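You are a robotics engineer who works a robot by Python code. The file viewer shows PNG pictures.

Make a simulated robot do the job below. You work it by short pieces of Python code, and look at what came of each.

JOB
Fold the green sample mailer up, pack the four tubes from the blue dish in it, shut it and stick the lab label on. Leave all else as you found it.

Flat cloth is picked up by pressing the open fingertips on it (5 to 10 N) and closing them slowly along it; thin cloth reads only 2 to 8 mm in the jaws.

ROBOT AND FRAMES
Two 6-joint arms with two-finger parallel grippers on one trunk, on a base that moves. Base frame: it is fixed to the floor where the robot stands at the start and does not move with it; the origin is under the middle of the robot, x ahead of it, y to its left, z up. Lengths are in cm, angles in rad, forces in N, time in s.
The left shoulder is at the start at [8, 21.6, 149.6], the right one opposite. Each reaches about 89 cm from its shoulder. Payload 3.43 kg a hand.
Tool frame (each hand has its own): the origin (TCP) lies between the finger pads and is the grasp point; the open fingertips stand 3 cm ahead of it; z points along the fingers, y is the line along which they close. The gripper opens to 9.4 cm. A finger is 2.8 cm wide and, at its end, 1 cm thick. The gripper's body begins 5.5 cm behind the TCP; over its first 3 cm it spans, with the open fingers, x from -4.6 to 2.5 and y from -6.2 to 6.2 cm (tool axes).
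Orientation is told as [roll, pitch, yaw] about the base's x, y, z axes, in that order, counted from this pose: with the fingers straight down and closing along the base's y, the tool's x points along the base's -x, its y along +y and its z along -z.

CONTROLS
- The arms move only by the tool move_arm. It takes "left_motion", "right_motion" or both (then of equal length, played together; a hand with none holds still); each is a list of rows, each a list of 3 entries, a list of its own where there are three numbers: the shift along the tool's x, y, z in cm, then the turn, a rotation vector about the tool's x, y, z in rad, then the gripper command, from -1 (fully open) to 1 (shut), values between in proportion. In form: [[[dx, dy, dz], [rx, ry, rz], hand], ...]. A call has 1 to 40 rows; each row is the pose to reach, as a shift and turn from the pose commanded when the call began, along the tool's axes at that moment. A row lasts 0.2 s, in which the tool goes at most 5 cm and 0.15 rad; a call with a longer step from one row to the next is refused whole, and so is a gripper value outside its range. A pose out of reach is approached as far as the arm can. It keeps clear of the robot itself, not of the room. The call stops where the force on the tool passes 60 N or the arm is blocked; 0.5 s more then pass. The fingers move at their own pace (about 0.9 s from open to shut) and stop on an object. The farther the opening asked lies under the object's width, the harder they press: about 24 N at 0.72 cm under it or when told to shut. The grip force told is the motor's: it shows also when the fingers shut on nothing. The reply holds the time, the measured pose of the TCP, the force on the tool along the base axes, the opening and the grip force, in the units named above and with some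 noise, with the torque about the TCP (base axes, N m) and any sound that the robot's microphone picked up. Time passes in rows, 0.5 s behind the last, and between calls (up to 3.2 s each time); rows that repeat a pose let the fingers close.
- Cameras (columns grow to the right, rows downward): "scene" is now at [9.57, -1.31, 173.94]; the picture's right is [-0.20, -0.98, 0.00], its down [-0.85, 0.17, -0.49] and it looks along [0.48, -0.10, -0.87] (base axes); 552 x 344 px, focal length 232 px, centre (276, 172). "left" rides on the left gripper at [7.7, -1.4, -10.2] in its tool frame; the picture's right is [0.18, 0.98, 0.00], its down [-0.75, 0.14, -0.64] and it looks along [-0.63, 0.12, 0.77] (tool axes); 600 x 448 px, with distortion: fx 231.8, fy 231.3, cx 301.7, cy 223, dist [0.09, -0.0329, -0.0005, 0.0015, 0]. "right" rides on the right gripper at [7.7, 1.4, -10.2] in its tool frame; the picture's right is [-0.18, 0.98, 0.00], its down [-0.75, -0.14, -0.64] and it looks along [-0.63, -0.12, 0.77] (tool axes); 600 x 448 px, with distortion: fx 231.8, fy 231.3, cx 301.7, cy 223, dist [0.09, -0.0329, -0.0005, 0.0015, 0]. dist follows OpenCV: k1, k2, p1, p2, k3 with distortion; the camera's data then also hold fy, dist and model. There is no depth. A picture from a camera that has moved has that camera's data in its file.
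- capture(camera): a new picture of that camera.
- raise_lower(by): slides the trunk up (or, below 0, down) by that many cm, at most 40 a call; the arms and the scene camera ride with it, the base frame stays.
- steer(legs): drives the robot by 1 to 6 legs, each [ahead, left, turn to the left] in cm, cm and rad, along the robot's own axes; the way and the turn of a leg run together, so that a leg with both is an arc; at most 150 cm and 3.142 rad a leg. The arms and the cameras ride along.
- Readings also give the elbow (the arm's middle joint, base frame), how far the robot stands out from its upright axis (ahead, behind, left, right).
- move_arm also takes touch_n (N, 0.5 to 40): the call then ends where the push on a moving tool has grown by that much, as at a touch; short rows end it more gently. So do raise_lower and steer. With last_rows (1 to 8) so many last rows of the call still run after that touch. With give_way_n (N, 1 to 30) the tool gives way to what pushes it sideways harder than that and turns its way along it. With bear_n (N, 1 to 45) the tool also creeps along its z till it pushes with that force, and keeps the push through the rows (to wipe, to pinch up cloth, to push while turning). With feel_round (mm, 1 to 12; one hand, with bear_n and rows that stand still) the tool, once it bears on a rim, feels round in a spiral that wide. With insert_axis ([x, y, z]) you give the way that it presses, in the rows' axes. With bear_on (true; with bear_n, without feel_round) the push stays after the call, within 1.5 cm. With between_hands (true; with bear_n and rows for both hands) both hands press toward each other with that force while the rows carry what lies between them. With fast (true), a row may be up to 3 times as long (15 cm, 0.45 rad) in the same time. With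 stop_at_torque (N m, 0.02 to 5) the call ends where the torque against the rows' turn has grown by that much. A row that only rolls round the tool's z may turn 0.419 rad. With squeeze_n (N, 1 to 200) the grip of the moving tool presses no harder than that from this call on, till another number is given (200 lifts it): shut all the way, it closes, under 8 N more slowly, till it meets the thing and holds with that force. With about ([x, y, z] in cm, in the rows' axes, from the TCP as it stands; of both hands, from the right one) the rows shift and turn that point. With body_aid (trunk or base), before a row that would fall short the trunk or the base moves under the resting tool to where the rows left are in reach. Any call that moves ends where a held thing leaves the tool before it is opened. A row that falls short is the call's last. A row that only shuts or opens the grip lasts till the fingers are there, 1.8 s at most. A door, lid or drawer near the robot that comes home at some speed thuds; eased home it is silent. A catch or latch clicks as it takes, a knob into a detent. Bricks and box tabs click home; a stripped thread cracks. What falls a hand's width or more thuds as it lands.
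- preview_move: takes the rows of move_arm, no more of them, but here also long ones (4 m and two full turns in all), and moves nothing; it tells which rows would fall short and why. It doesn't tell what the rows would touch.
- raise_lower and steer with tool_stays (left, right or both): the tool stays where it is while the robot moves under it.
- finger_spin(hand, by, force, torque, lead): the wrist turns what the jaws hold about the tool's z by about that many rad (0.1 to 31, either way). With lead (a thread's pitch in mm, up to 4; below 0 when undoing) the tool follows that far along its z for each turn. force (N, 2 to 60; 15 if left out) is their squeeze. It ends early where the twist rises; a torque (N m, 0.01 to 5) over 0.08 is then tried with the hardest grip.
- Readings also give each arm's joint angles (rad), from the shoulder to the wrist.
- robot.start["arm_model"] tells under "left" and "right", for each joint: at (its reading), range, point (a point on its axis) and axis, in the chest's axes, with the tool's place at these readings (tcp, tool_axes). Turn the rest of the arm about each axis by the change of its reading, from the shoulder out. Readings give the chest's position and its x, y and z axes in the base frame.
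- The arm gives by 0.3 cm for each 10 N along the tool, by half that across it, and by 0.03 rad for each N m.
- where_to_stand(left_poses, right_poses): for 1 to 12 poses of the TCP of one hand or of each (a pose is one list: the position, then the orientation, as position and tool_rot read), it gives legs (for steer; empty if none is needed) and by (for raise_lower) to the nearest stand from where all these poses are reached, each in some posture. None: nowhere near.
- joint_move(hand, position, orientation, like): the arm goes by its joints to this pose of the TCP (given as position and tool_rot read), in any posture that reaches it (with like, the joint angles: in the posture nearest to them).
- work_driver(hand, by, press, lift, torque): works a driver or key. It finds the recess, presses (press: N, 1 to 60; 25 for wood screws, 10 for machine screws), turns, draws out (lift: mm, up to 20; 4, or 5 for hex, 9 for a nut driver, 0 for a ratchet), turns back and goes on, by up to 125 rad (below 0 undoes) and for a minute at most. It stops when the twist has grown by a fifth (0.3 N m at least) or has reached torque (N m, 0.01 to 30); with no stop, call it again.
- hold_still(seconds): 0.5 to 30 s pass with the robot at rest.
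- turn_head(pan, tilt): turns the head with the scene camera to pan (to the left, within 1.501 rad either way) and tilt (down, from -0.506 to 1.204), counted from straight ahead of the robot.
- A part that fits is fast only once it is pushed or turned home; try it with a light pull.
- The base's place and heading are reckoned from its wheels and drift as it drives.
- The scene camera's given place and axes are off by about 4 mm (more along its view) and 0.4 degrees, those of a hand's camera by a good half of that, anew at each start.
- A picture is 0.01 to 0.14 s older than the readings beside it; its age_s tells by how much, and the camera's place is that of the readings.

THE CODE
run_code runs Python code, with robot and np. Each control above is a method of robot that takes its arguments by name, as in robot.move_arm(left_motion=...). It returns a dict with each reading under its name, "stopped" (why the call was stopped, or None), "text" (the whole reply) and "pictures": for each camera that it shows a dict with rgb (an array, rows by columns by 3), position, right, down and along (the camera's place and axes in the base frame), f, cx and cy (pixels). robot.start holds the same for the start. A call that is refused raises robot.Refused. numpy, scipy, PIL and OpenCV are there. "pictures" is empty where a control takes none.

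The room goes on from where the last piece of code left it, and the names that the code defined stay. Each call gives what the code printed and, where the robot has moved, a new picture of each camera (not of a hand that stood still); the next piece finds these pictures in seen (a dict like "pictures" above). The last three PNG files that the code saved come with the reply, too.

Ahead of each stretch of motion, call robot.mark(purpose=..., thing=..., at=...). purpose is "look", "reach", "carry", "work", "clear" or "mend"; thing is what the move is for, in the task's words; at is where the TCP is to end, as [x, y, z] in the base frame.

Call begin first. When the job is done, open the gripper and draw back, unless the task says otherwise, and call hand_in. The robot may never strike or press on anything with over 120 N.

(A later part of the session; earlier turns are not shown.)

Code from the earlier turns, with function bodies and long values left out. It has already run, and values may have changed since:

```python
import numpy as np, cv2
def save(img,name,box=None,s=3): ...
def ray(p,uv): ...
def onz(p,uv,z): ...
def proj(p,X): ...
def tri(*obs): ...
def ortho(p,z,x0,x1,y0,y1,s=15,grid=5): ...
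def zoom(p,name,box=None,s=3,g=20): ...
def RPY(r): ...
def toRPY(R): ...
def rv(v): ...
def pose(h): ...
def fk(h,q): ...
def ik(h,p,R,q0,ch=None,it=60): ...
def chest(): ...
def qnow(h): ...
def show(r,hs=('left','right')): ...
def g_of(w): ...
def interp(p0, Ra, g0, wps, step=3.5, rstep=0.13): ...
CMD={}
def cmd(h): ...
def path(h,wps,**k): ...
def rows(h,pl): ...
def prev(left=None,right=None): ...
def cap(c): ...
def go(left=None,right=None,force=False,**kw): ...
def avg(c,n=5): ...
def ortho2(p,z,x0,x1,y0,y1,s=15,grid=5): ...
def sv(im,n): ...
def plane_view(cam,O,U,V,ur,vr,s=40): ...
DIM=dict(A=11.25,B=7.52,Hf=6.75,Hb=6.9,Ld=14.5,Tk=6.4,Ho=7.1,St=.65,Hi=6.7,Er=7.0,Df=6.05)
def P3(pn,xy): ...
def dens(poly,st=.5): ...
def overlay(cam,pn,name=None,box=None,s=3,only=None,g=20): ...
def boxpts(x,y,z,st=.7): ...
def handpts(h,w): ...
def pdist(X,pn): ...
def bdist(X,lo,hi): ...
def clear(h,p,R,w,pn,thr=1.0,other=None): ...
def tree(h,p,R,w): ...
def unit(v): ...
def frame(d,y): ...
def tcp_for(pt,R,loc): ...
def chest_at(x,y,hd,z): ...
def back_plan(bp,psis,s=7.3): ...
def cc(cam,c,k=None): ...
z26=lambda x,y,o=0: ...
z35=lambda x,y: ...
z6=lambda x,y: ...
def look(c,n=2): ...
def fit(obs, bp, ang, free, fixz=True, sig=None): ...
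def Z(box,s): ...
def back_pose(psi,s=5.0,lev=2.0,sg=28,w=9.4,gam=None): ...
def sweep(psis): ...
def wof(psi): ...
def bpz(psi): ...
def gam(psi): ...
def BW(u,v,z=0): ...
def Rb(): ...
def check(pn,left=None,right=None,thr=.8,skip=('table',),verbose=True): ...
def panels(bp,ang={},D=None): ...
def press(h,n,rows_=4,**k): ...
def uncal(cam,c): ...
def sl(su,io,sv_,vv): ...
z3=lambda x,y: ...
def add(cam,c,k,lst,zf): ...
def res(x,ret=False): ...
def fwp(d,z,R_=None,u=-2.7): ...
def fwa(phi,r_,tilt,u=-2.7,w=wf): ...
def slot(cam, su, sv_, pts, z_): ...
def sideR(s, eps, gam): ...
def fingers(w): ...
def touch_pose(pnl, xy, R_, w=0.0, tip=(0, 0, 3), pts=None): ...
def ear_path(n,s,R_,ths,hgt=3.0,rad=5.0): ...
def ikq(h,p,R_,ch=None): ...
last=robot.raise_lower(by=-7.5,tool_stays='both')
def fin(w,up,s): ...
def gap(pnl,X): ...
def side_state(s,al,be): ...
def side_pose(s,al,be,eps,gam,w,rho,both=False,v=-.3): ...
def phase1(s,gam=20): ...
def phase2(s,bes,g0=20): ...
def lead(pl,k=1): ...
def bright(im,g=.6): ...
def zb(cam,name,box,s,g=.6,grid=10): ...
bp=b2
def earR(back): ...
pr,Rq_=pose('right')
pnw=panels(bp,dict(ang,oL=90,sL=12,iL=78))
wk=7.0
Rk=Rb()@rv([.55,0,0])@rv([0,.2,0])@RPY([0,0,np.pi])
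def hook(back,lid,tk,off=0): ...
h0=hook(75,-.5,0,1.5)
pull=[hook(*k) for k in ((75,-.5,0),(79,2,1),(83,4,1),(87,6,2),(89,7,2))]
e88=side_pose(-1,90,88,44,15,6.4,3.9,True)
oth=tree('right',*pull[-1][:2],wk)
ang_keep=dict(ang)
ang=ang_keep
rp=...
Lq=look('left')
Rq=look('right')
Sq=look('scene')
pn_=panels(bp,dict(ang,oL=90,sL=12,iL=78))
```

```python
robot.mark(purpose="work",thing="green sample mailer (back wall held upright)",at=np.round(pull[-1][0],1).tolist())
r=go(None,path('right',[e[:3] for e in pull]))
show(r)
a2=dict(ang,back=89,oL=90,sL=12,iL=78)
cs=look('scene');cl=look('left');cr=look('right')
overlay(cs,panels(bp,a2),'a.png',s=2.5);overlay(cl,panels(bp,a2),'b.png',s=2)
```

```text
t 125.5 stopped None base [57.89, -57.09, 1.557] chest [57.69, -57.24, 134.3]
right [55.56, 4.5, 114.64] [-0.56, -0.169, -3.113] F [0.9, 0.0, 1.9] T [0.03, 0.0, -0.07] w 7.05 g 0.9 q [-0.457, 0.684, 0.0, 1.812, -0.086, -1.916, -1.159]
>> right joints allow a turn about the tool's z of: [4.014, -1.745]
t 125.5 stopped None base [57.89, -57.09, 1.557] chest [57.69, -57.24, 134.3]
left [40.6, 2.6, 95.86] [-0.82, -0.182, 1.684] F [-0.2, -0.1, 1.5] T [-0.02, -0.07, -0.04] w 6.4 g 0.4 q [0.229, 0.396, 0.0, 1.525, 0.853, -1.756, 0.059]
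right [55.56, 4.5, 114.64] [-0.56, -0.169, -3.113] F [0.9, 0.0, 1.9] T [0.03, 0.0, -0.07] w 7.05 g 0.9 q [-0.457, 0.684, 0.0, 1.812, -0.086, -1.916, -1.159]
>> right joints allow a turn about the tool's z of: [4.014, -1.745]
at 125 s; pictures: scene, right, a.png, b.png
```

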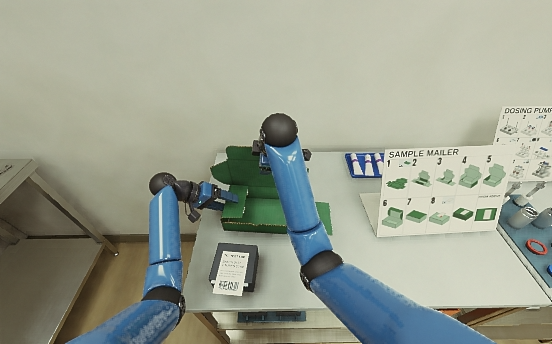

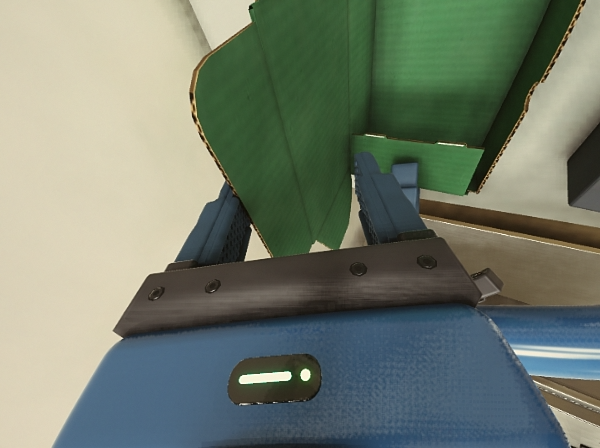

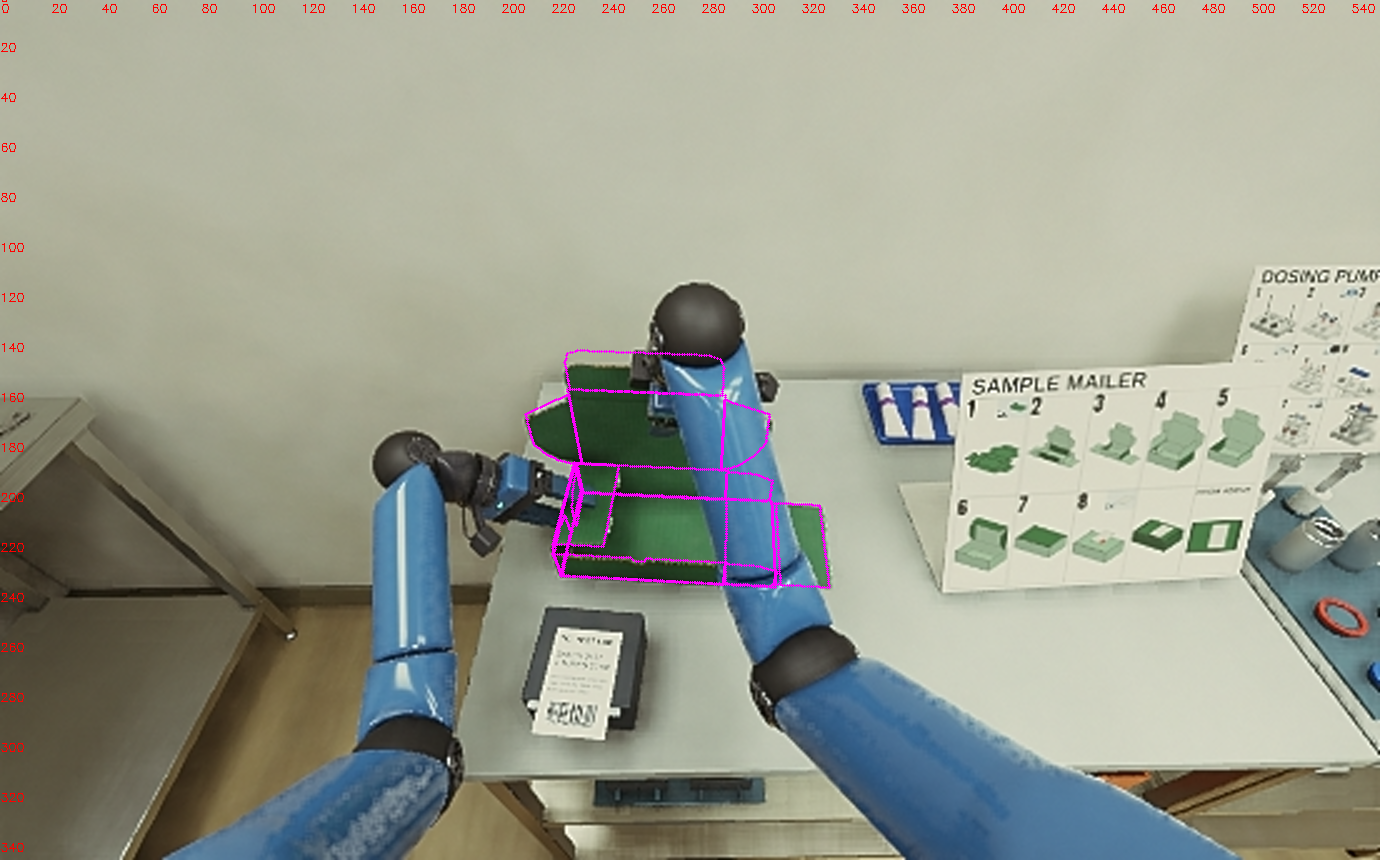

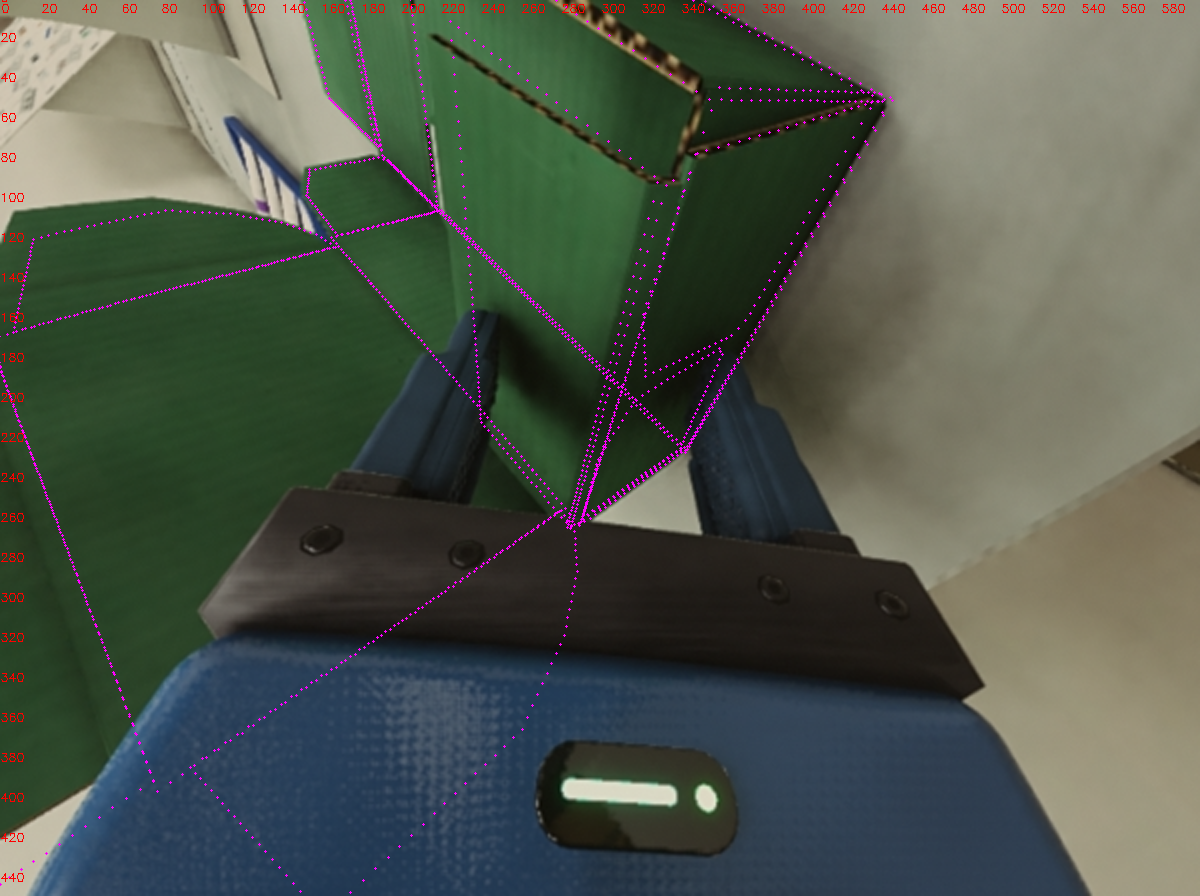

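```python
overlay(cr,panels(bp,a2),'a.png',s=2)
overlay(cs,panels(bp,a2),'b.png',box=(200,125,340,245),s=8)
overlay(cl,{},'c.png',box=(130,0,450,280),s=3.5)
```

```text
at 125 s; pictures: a.png, b.png, c.png
```

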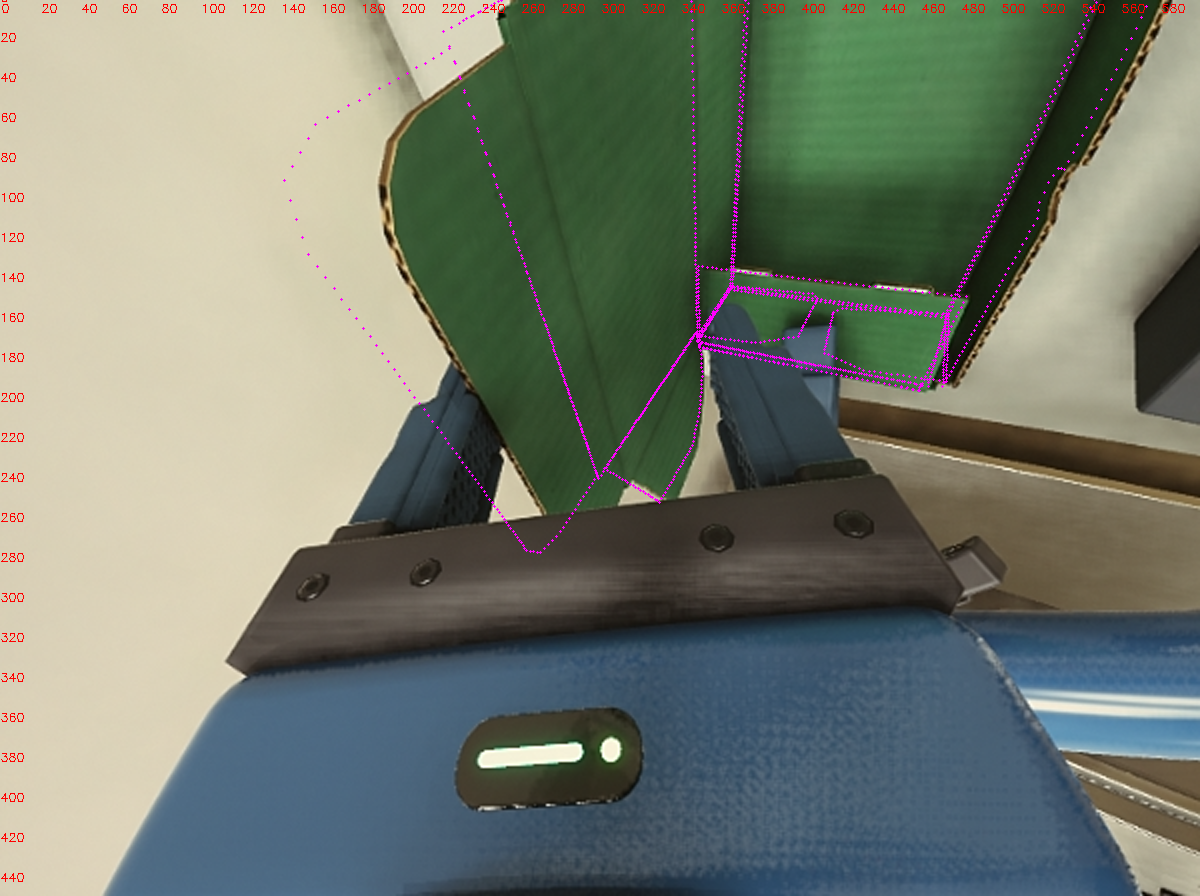

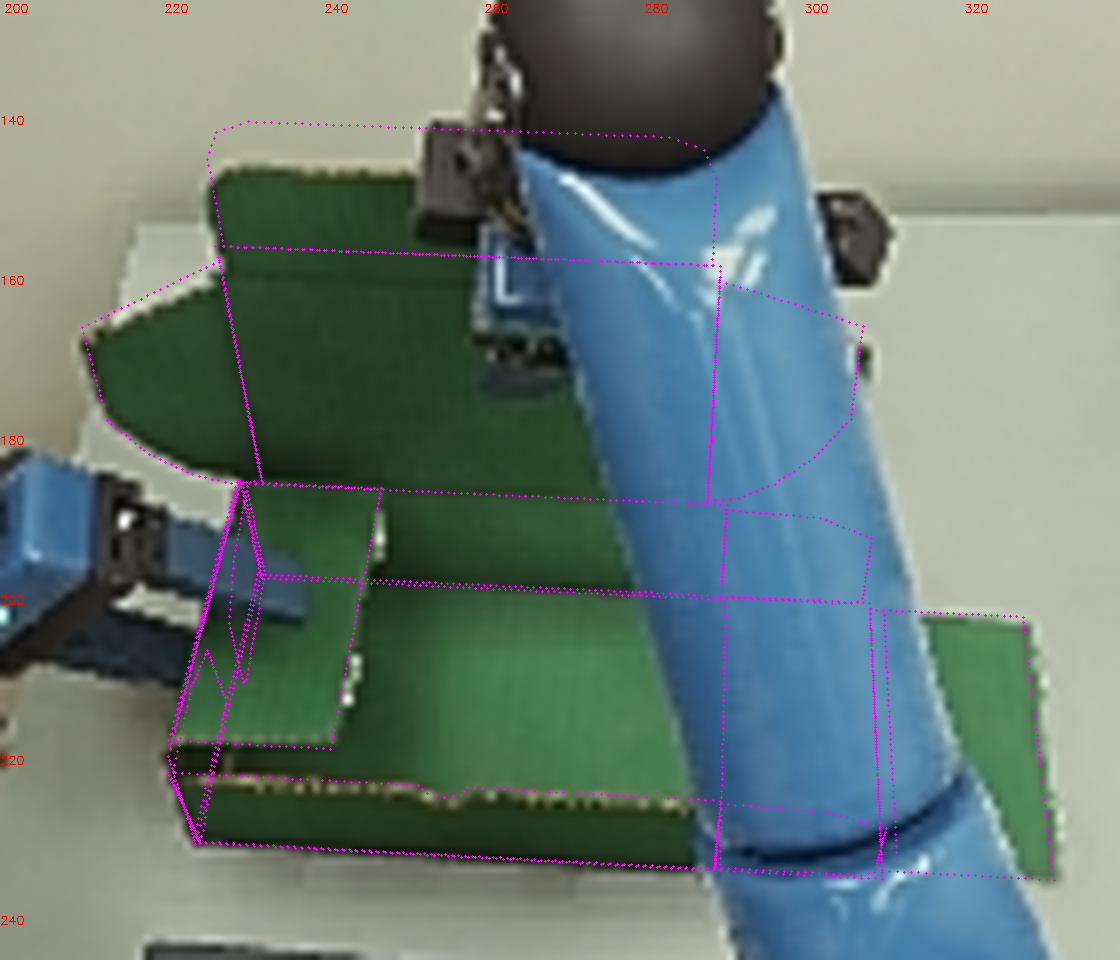

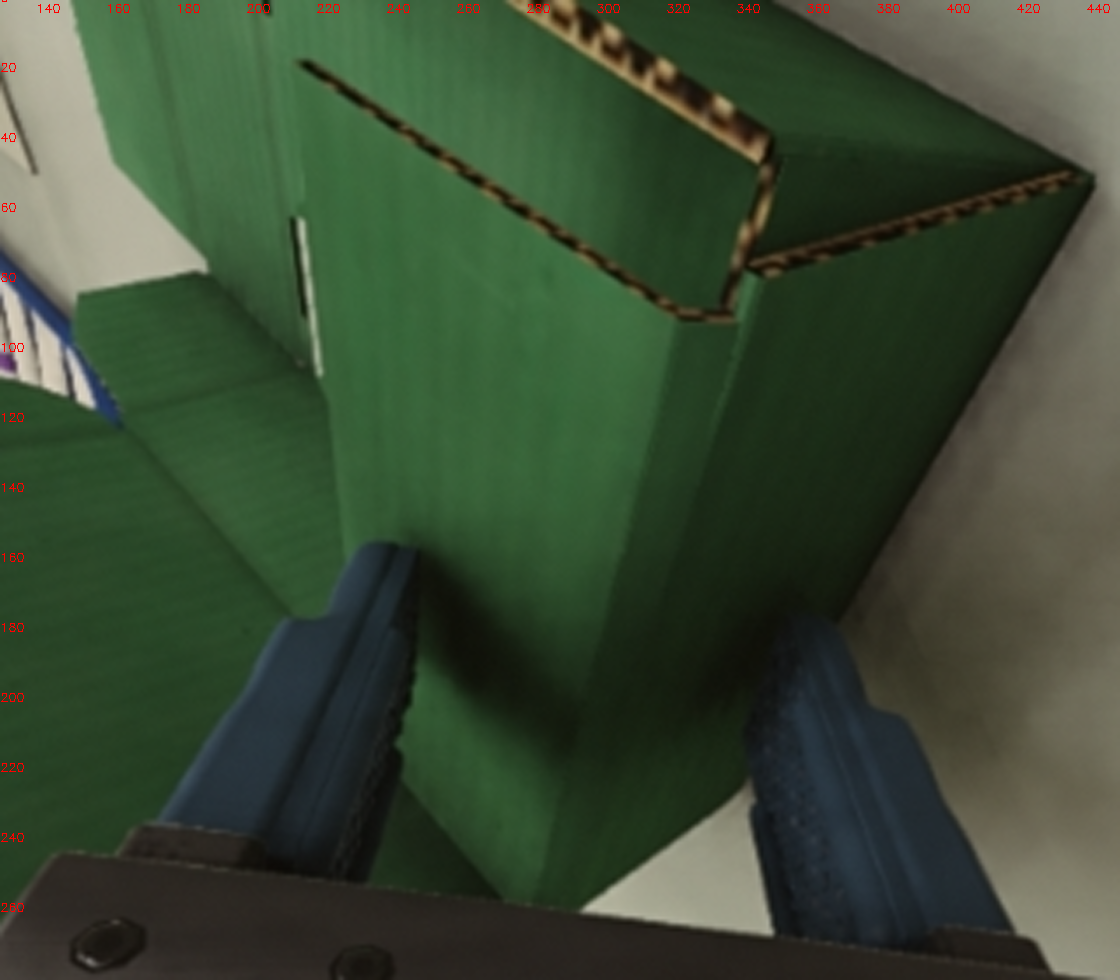

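```python
ang.update(back=89,lid=7,tuck=2)
P2=phase2(-1,[97,105,113,121,129,137,145,152,159,165])
for e in P2: print(e[0].round(2),round((1-e[2])*4.7,2),round(e[4],2))
rowsL=[e[:3] for e in P2]
check([e[3] for e in P2],left=rowsL,thr=.5)
prev(rowsL)
```

```text
[40.88  2.65 95.54] 6.14 -0.0
[41.09  2.68 95.3 ] 5.87 0.0
[41.27  2.72 95.05] 5.54 0.0
[41.41  2.76 94.77] 5.17 -0.0
[41.51  2.8  94.49] 4.74 -0.0
[41.56  2.85 94.2 ] 4.26 -0.0
[41.58  2.9  93.92] 3.73 -0.0
[41.56  2.94 93.68] 3.23 -0.0
[41.51  2.99 93.45] 2.7 0.0
[41.49  3.03 93.13] 2.21 -0.04
0 left [40.9  2.6 95.5] ['f+/efL 0.4', 'f+/oL 0.2', 'f-/iL 0.2']
1 left [41.1  2.7 95.3] ['f+/efL 0.4', 'f+/oL 0.2', 'f-/iL 0.2']
2 left [41.3  2.7 95. ] ['f+/efL 0.4', 'f+/oL 0.2', 'f-/iL 0.2']
3 left [41.4  2.8 94.8] ['f+/efL 0.4', 'f+/oL 0.2', 'f-/iL 0.2']
4 left [41.5  2.8 94.5] ['f+/efL 0.4', 'f+/oL 0.2', 'f-/iL 0.2']
5 left [41.6  2.8 94.2] ['f+/efL 0.4', 'f+/oL 0.2', 'f-/iL 0.2']
6 left [41.6  2.9 93.9] ['f+/efL 0.4', 'f+/oL 0.2', 'f-/iL 0.2']
7 left [41.6  2.9 93.7] ['f+/efL 0.4', 'f+/oL 0.2', 'f-/iL 0.2']
8 left [41.5  3.  93.5] ['f+/efL 0.4', 'f+/oL 0.2', 'f-/iL 0.2']
9 left [41.5  3.  93.1] ['f+/efL 0.3', 'f+/oL 0.2', 'f-/iL 0.2']
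n 10 {'left': array([-0.03,  0.48,  1.51,  0.14, -1.91,  0.03])}
10 rows: every row is in reach
at 125 s; pictures: scene
```

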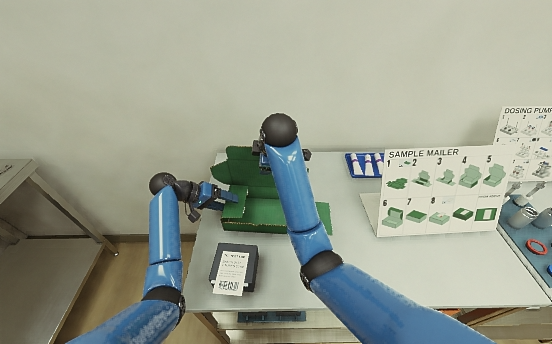

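```python
robot.mark(purpose="work",thing="green sample mailer (left inner panel rolled in)",at=np.round(rowsL[-1][0],1).tolist())
r=go(rowsL,touch_n=12)
show(r)
a2=dict(ang,oL=90,sL=82,iL=83)
cs=look('scene');cl=look('left');cr=look('right')
overlay(cr,{},'a.png',box=(330,100,520,230),s=6);overlay(cl,panels(bp,a2),'b.png',s=2)
```

```text
t 128.0 stopped None base [57.89, -57.09, 1.557] chest [57.7, -57.23, 134.22]
left [41.63, 3.07, 93.32] [-0.135, -0.081, 1.506] F [1.7, -0.1, 6.0] T [-0.04, -0.11, 0.03] w 2.33 g 3.0 q [-0.035, 0.485, 0.0, 1.51, 0.143, -1.913, 0.031]
>> left joints allow a turn about the tool's z of: [2.967, -2.967]
t 128.0 stopped None base [57.89, -57.09, 1.557] chest [57.7, -57.23, 134.22]
left [41.63, 3.07, 93.32] [-0.135, -0.081, 1.506] F [1.7, -0.1, 6.0] T [-0.04, -0.11, 0.03] w 2.33 g 3.0 q [-0.035, 0.485, 0.0, 1.51, 0.143, -1.913, 0.031]
right [55.6, 4.53, 114.61] [-0.557, -0.173, -3.115] F [0.3, 0.6, 1.2] T [0.03, -0.01, -0.02] w 7.04 g 0.4 q [-0.456, 0.686, 0.0, 1.806, -0.084, -1.916, -1.161]
>> left joints allow a turn about the tool's z of: [2.967, -2.967]
at 128 s; pictures: scene, left, a.png, b.png
```

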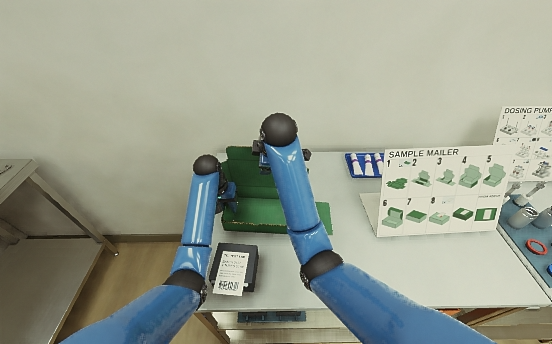

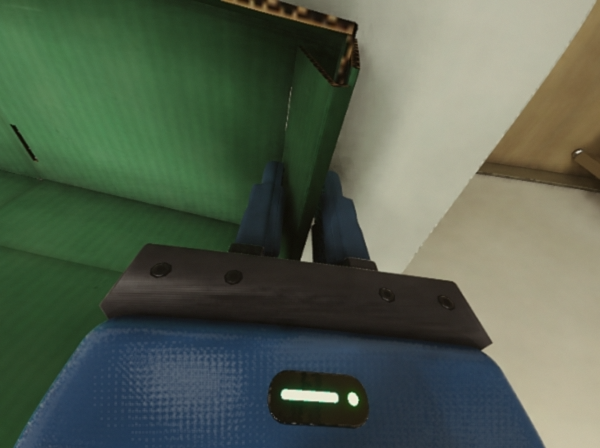

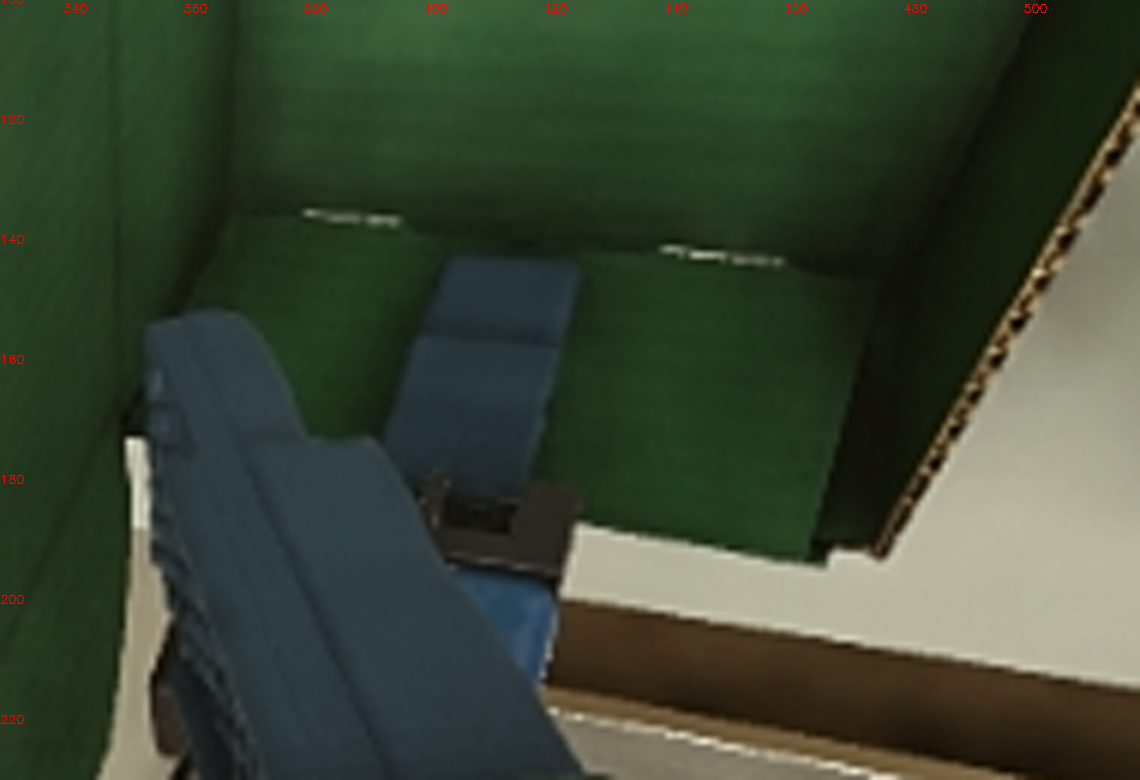

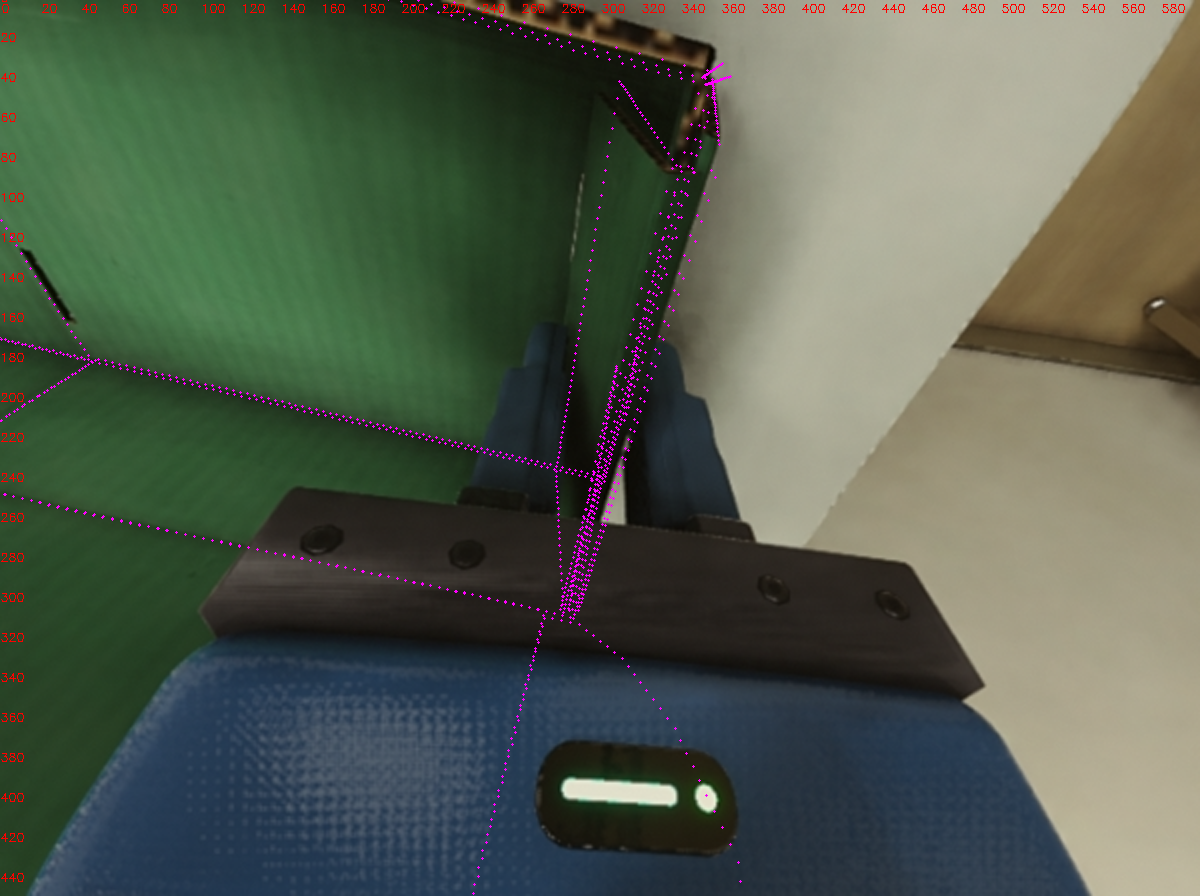

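```python
P3_=phase2(-1,[170,175,180])
for e in P3_: print(e[0].round(2),round((1-e[2])*4.7,2),round(e[4],2), (Rb().T@(e[0]-BW(0,0))).round(2), toRPY(e[1]))
print((Rb().T@(pose('left')[0]-BW(0,0))).round(2),(Rb().T@(cmd('left')[0]-BW(0,0))).round(2))
pn=panels(bp,dict(ang,oL=90,sL=90,iL=90))
for n,loc in (('oL',(0,3,-.24)),('oL',(0,3,0)),('iL',(0,3,0)),('iL',(0,3,-.24)),('iL',(0,6.7,-.24)),('sL',(0,.3,-.24))):
    print(n,loc,(Rb().T@(P3(pn[n],loc)-BW(0,0))).round(2))
```

```text
[41.41  3.07 93.  ] 1.79 -0.02 [-10.99  -0.51   4.78] [-0.087 -0.07   1.5  ]
[41.31  3.08 92.88] 1.35 -0.01 [-11.09  -0.51   4.66] [-0.044 -0.07   1.497]
[41.21  3.09 92.77] 0.9 -0.0 [-11.19  -0.51   4.55] [ 0.    -0.07   1.494]
[-10.77  -0.49   5.1 ] [-10.91  -0.54   4.91]
oL (0, 3, -0.24) [-11.64  -0.     2.88]
oL (0, 3, 0) [-11.4   -0.     2.88]
iL (0, 3, 0) [-10.98   0.     3.86]
iL (0, 3, -0.24) [-10.74  -0.     3.86]
iL (0, 6.7, -0.24) [-10.74   0.     0.16]
sL (0, 0.3, -0.24) [-11.22  -0.     6.98]
at 128 s; pictures: none, as the robot has not moved
```

```python
rowsL=[(e[0]+[0,0,.18],e[1],e[2]) for e in P3_]
rowsL=rowsL+[(rowsL[-1][0],rowsL[-1][1],g_of(.5))]*2
robot.mark(purpose="work",thing="green sample mailer (left tabs into their slots)",at=np.round(rowsL[-1][0],1).tolist())
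r=go(rowsL)
show(r)
a2=dict(ang,oL=90,sL=90,iL=90)
cs=look('scene');cl=look('left');cr=look('right')
overlay(cr,{},'a.png',box=(330,100,520,230),s=6);overlay(cl,panels(bp,a2),'b.png',s=2)
```

```text
t 129.8 stopped None base [57.89, -57.09, 1.557] chest [57.67, -57.23, 134.22]
left [41.21, 3.14, 93.02] [0.001, -0.067, 1.494] F [1.3, 0.7, 4.3] T [-0.05, -0.07, -0.04] w 1.3 g 23.8 q [-0.08, 0.492, 0.0, 1.497, -0.002, -1.92, 0.017]
>> left joints allow a turn about the tool's z of: [2.967, -2.967]
t 129.8 stopped None base [57.89, -57.09, 1.557] chest [57.67, -57.23, 134.22]
left [41.21, 3.14, 93.02] [0.001, -0.067, 1.494] F [1.3, 0.7, 4.3] T [-0.05, -0.07, -0.04] w 1.3 g 23.8 q [-0.08, 0.492, 0.0, 1.497, -0.002, -1.92, 0.017]
right [55.56, 4.52, 114.61] [-0.557, -0.173, -3.115] F [-0.5, 1.1, 0.8] T [0.02, 0.02, 0.02] w 7.04 g 0.3 q [-0.456, 0.686, 0.0, 1.806, -0.084, -1.916, -1.161]
>> left joints allow a turn about the tool's z of: [2.967, -2.967]
at 130 s; pictures: scene, left, a.png, b.png
```

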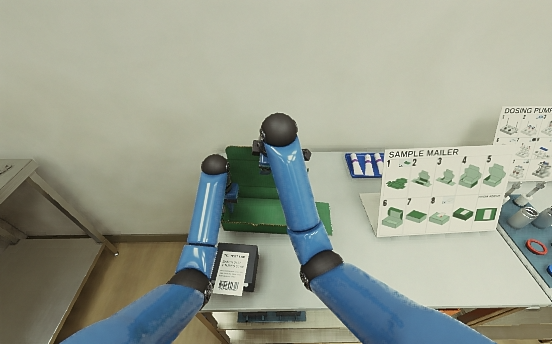

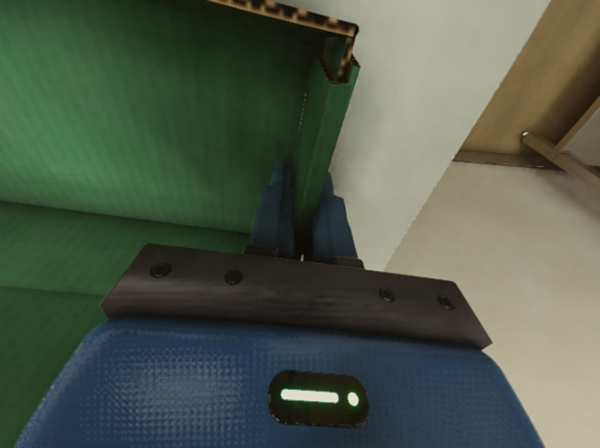

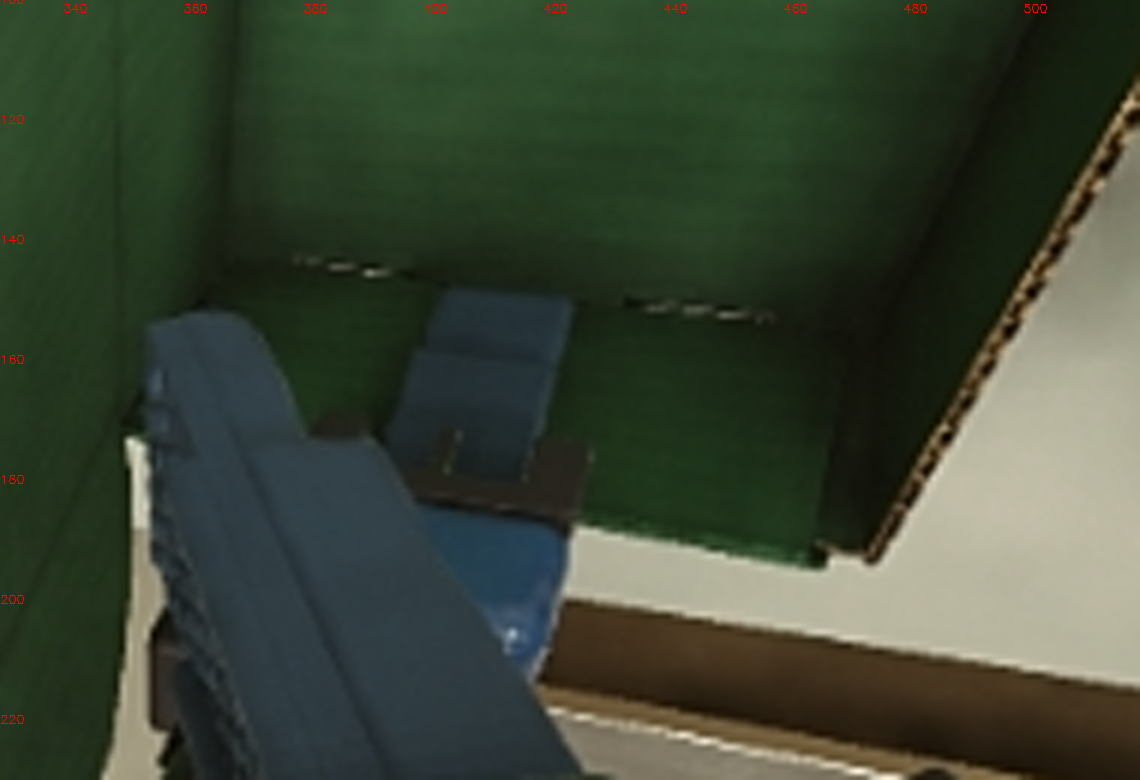

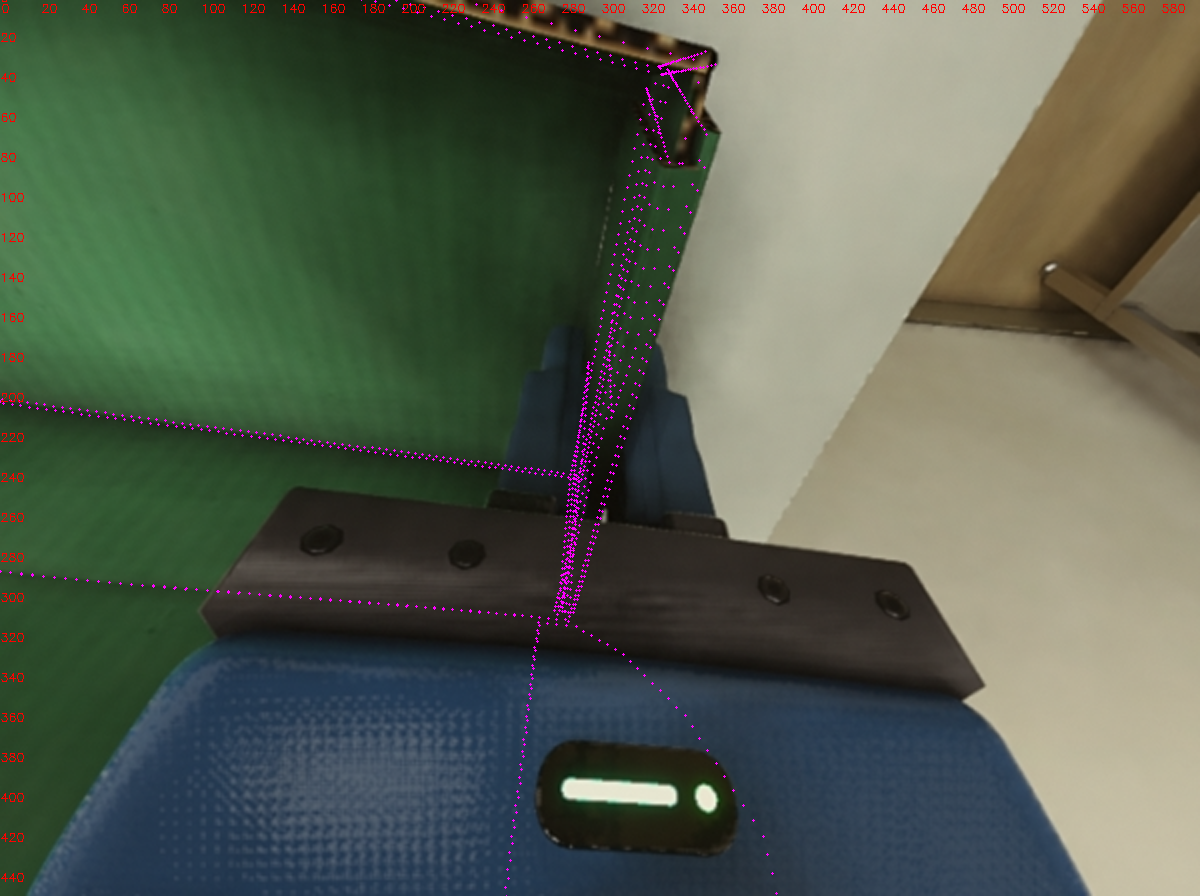

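```python
print(r['text'])
cl=look('left',8);cr=look('right',8);cs=look('scene',6)
def zg(cam,box,s,name,gam=.55,pn=None,only=None,g=20):
    c=dict(cam);c['rgb']=(255*(cam['rgb']/255.)**gam).clip(0,255).astype(np.uint8)
    return overlay(c,pn or {},name,box=box,s=s,only=only,g=g)
zg(cl,(260,10,390,190),7,'a.png')
zg(cr,(340,120,490,210),8,'b.png')
zg(cs,(210,175,260,240),16,'c.png')
```

```text
clock: 129.8
left_position: [41.21, 3.14, 93.02]
left_tool_rot: [0.001, -0.067, 1.494]
left_ft_force: [1.3, 0.7, 4.3]
left_mean force: [1.78, -0.16, 4.16]
left_torque: [-0.05, -0.07, -0.04]
left_width: 1.3
left_grip_force: 23.8
left_joint angles: [-0.08, 0.492, 0.0, 1.497, -0.002, -1.92, 0.017]
left_elbow: [38.39, -28.71, 104.15]
right_position: [55.56, 4.52, 114.61]
right_tool_rot: [-0.557, -0.173, -3.115]
right_ft_force: [-0.5, 1.1, 0.8]
right_mean force: [-0.35, 0.0, 0.71]
right_torque: [0.02, 0.02, 0.02]
right_width: 7.04
right_grip_force: 0.3
right_joint angles: [-0.456, 0.686, 0.0, 1.806, -0.084, -1.916, -1.161]
right_elbow: [68.38, -26.51, 108.63]
left joints allow a turn about the tool's z of: [2.967, -2.967]
trunk travel left (down, up): [-67.4, 16.6]
robot x, y, heading: [57.89, -57.09, 1.557]
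stands out: [67.2, 40.2, 33.8, 35.7]
chest position: [57.67, -57.23, 134.22]
chest axes: [[0.0149, 0.9999, 0.0002], [-0.9999, 0.0149, 0.0002], [0.0002, -0.0002, 1.0]]
head pan, tilt: [0.0, 0.798]
at 130 s; pictures: a.png, b.png, c.png
```

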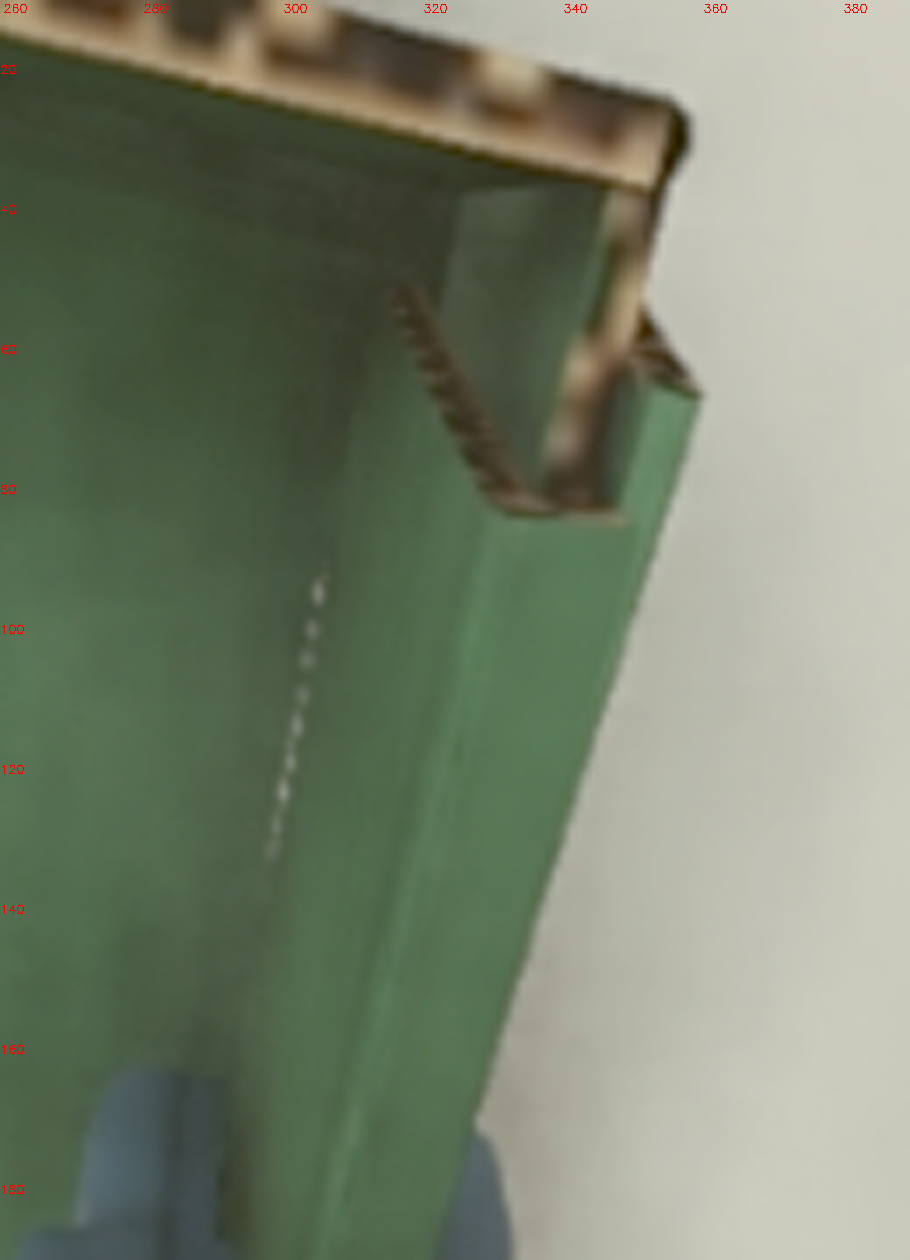

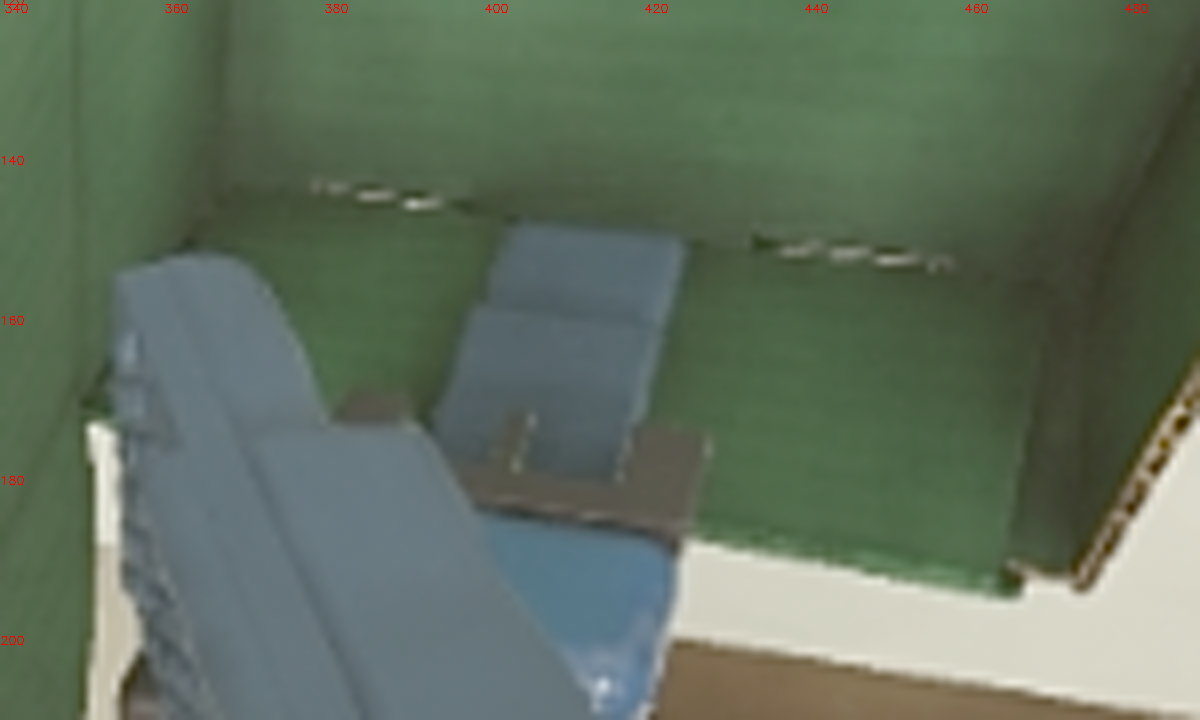

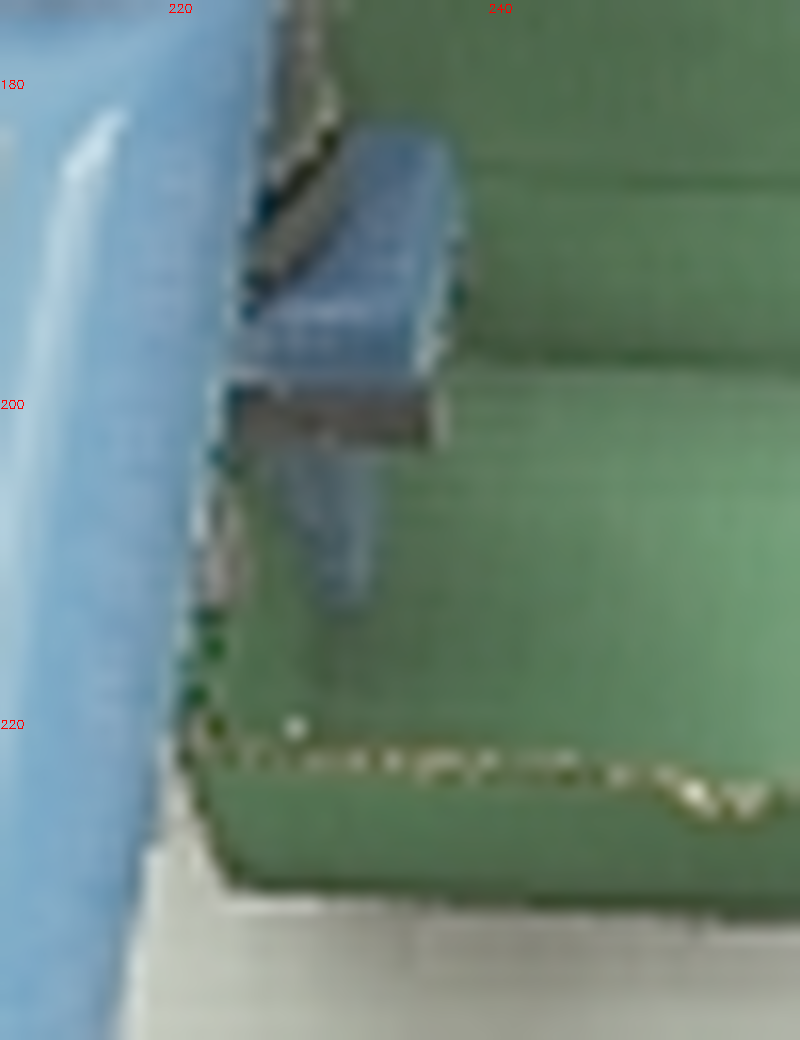

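```python
def U(p): return (Rb().T@(np.array(p,float)-BW(0,0)))
def onv(cam,uv,v):
    o,d=cam['position'],ray(cam,uv) if False else None,
for nm,cam,uv in (('tab f1',cl,(303.1,92)),('tab f2',cl,(296.2,132)),('in corner',cl,(314.5,50)),('r tab b1',cr,(376.5,142.8)),('r tab b2',cr,(393,145)),('r tab f1',cr,(435.5,150.5)),('r tab f2',cr,(456,152.5))):
    print(nm,U(onz(cam,uv,88.25)).round(2))
for nm,cam,uv in (('strip in',cl,(328.5,83)),('strip out',cl,(346.5,84)),('outer corner',cl,(357,66.5)),('front top',cl,(353,24))):
    print(nm,U(onz(cam,uv,88.22+6.95)).round(2))
```

```text
tab f1 [-10.43  -4.82   0.03]
tab f2 [-10.41  -2.58   0.03]
in corner [-10.65  -6.71   0.03]
r tab b1 [-10.88   5.51   0.03]
r tab b2 [-10.89   2.98   0.03]
r tab f1 [-10.91  -2.84   0.03]
r tab f2 [-10.83  -5.3    0.03]
strip in [-10.83  -6.97   6.95]
strip out [-11.34  -7.03   6.95]
outer corner [-11.49  -7.47   6.95]
front top [-11.09  -8.26   6.95]
at 130 s; pictures: none, as the robot has not moved
```

```python
p,R_=cmd('left')
rowsL=[(p+[0,0,.15],R_,g_of(.3)),(p+[0,0,.3],R_,g_of(.3)),(p+[0,0,.3],R_,g_of(.3))]
robot.mark(purpose="work",thing="green sample mailer (left tabs into their slots)",at=np.round(rowsL[-1][0],1).tolist())
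r=go(rowsL)
print(r['left_mean force'] if 'left_mean force' in r else '')
cl=look('left',6);cr=look('right',6)
zg(cl,(260,10,390,190),5,'a.png')
zg(cr,(340,120,490,210),8,'b.png')
```

```text
t 131.6 stopped None base [57.88, -57.09, 1.559] chest [57.69, -57.07, 134.27]
left [41.09, 3.01, 93.32] [0.003, -0.063, 1.498] F [-2.0, -0.1, -2.4] T [-0.13, 0.13, 0.06] w 1.26 g 24.4 q [-0.082, 0.49, 0.0, 1.508, -0.003, -1.934, 0.023]
>> left joints allow a turn about the tool's z of: [2.967, -2.967]
at 132 s; pictures: scene, a.png, b.png
```

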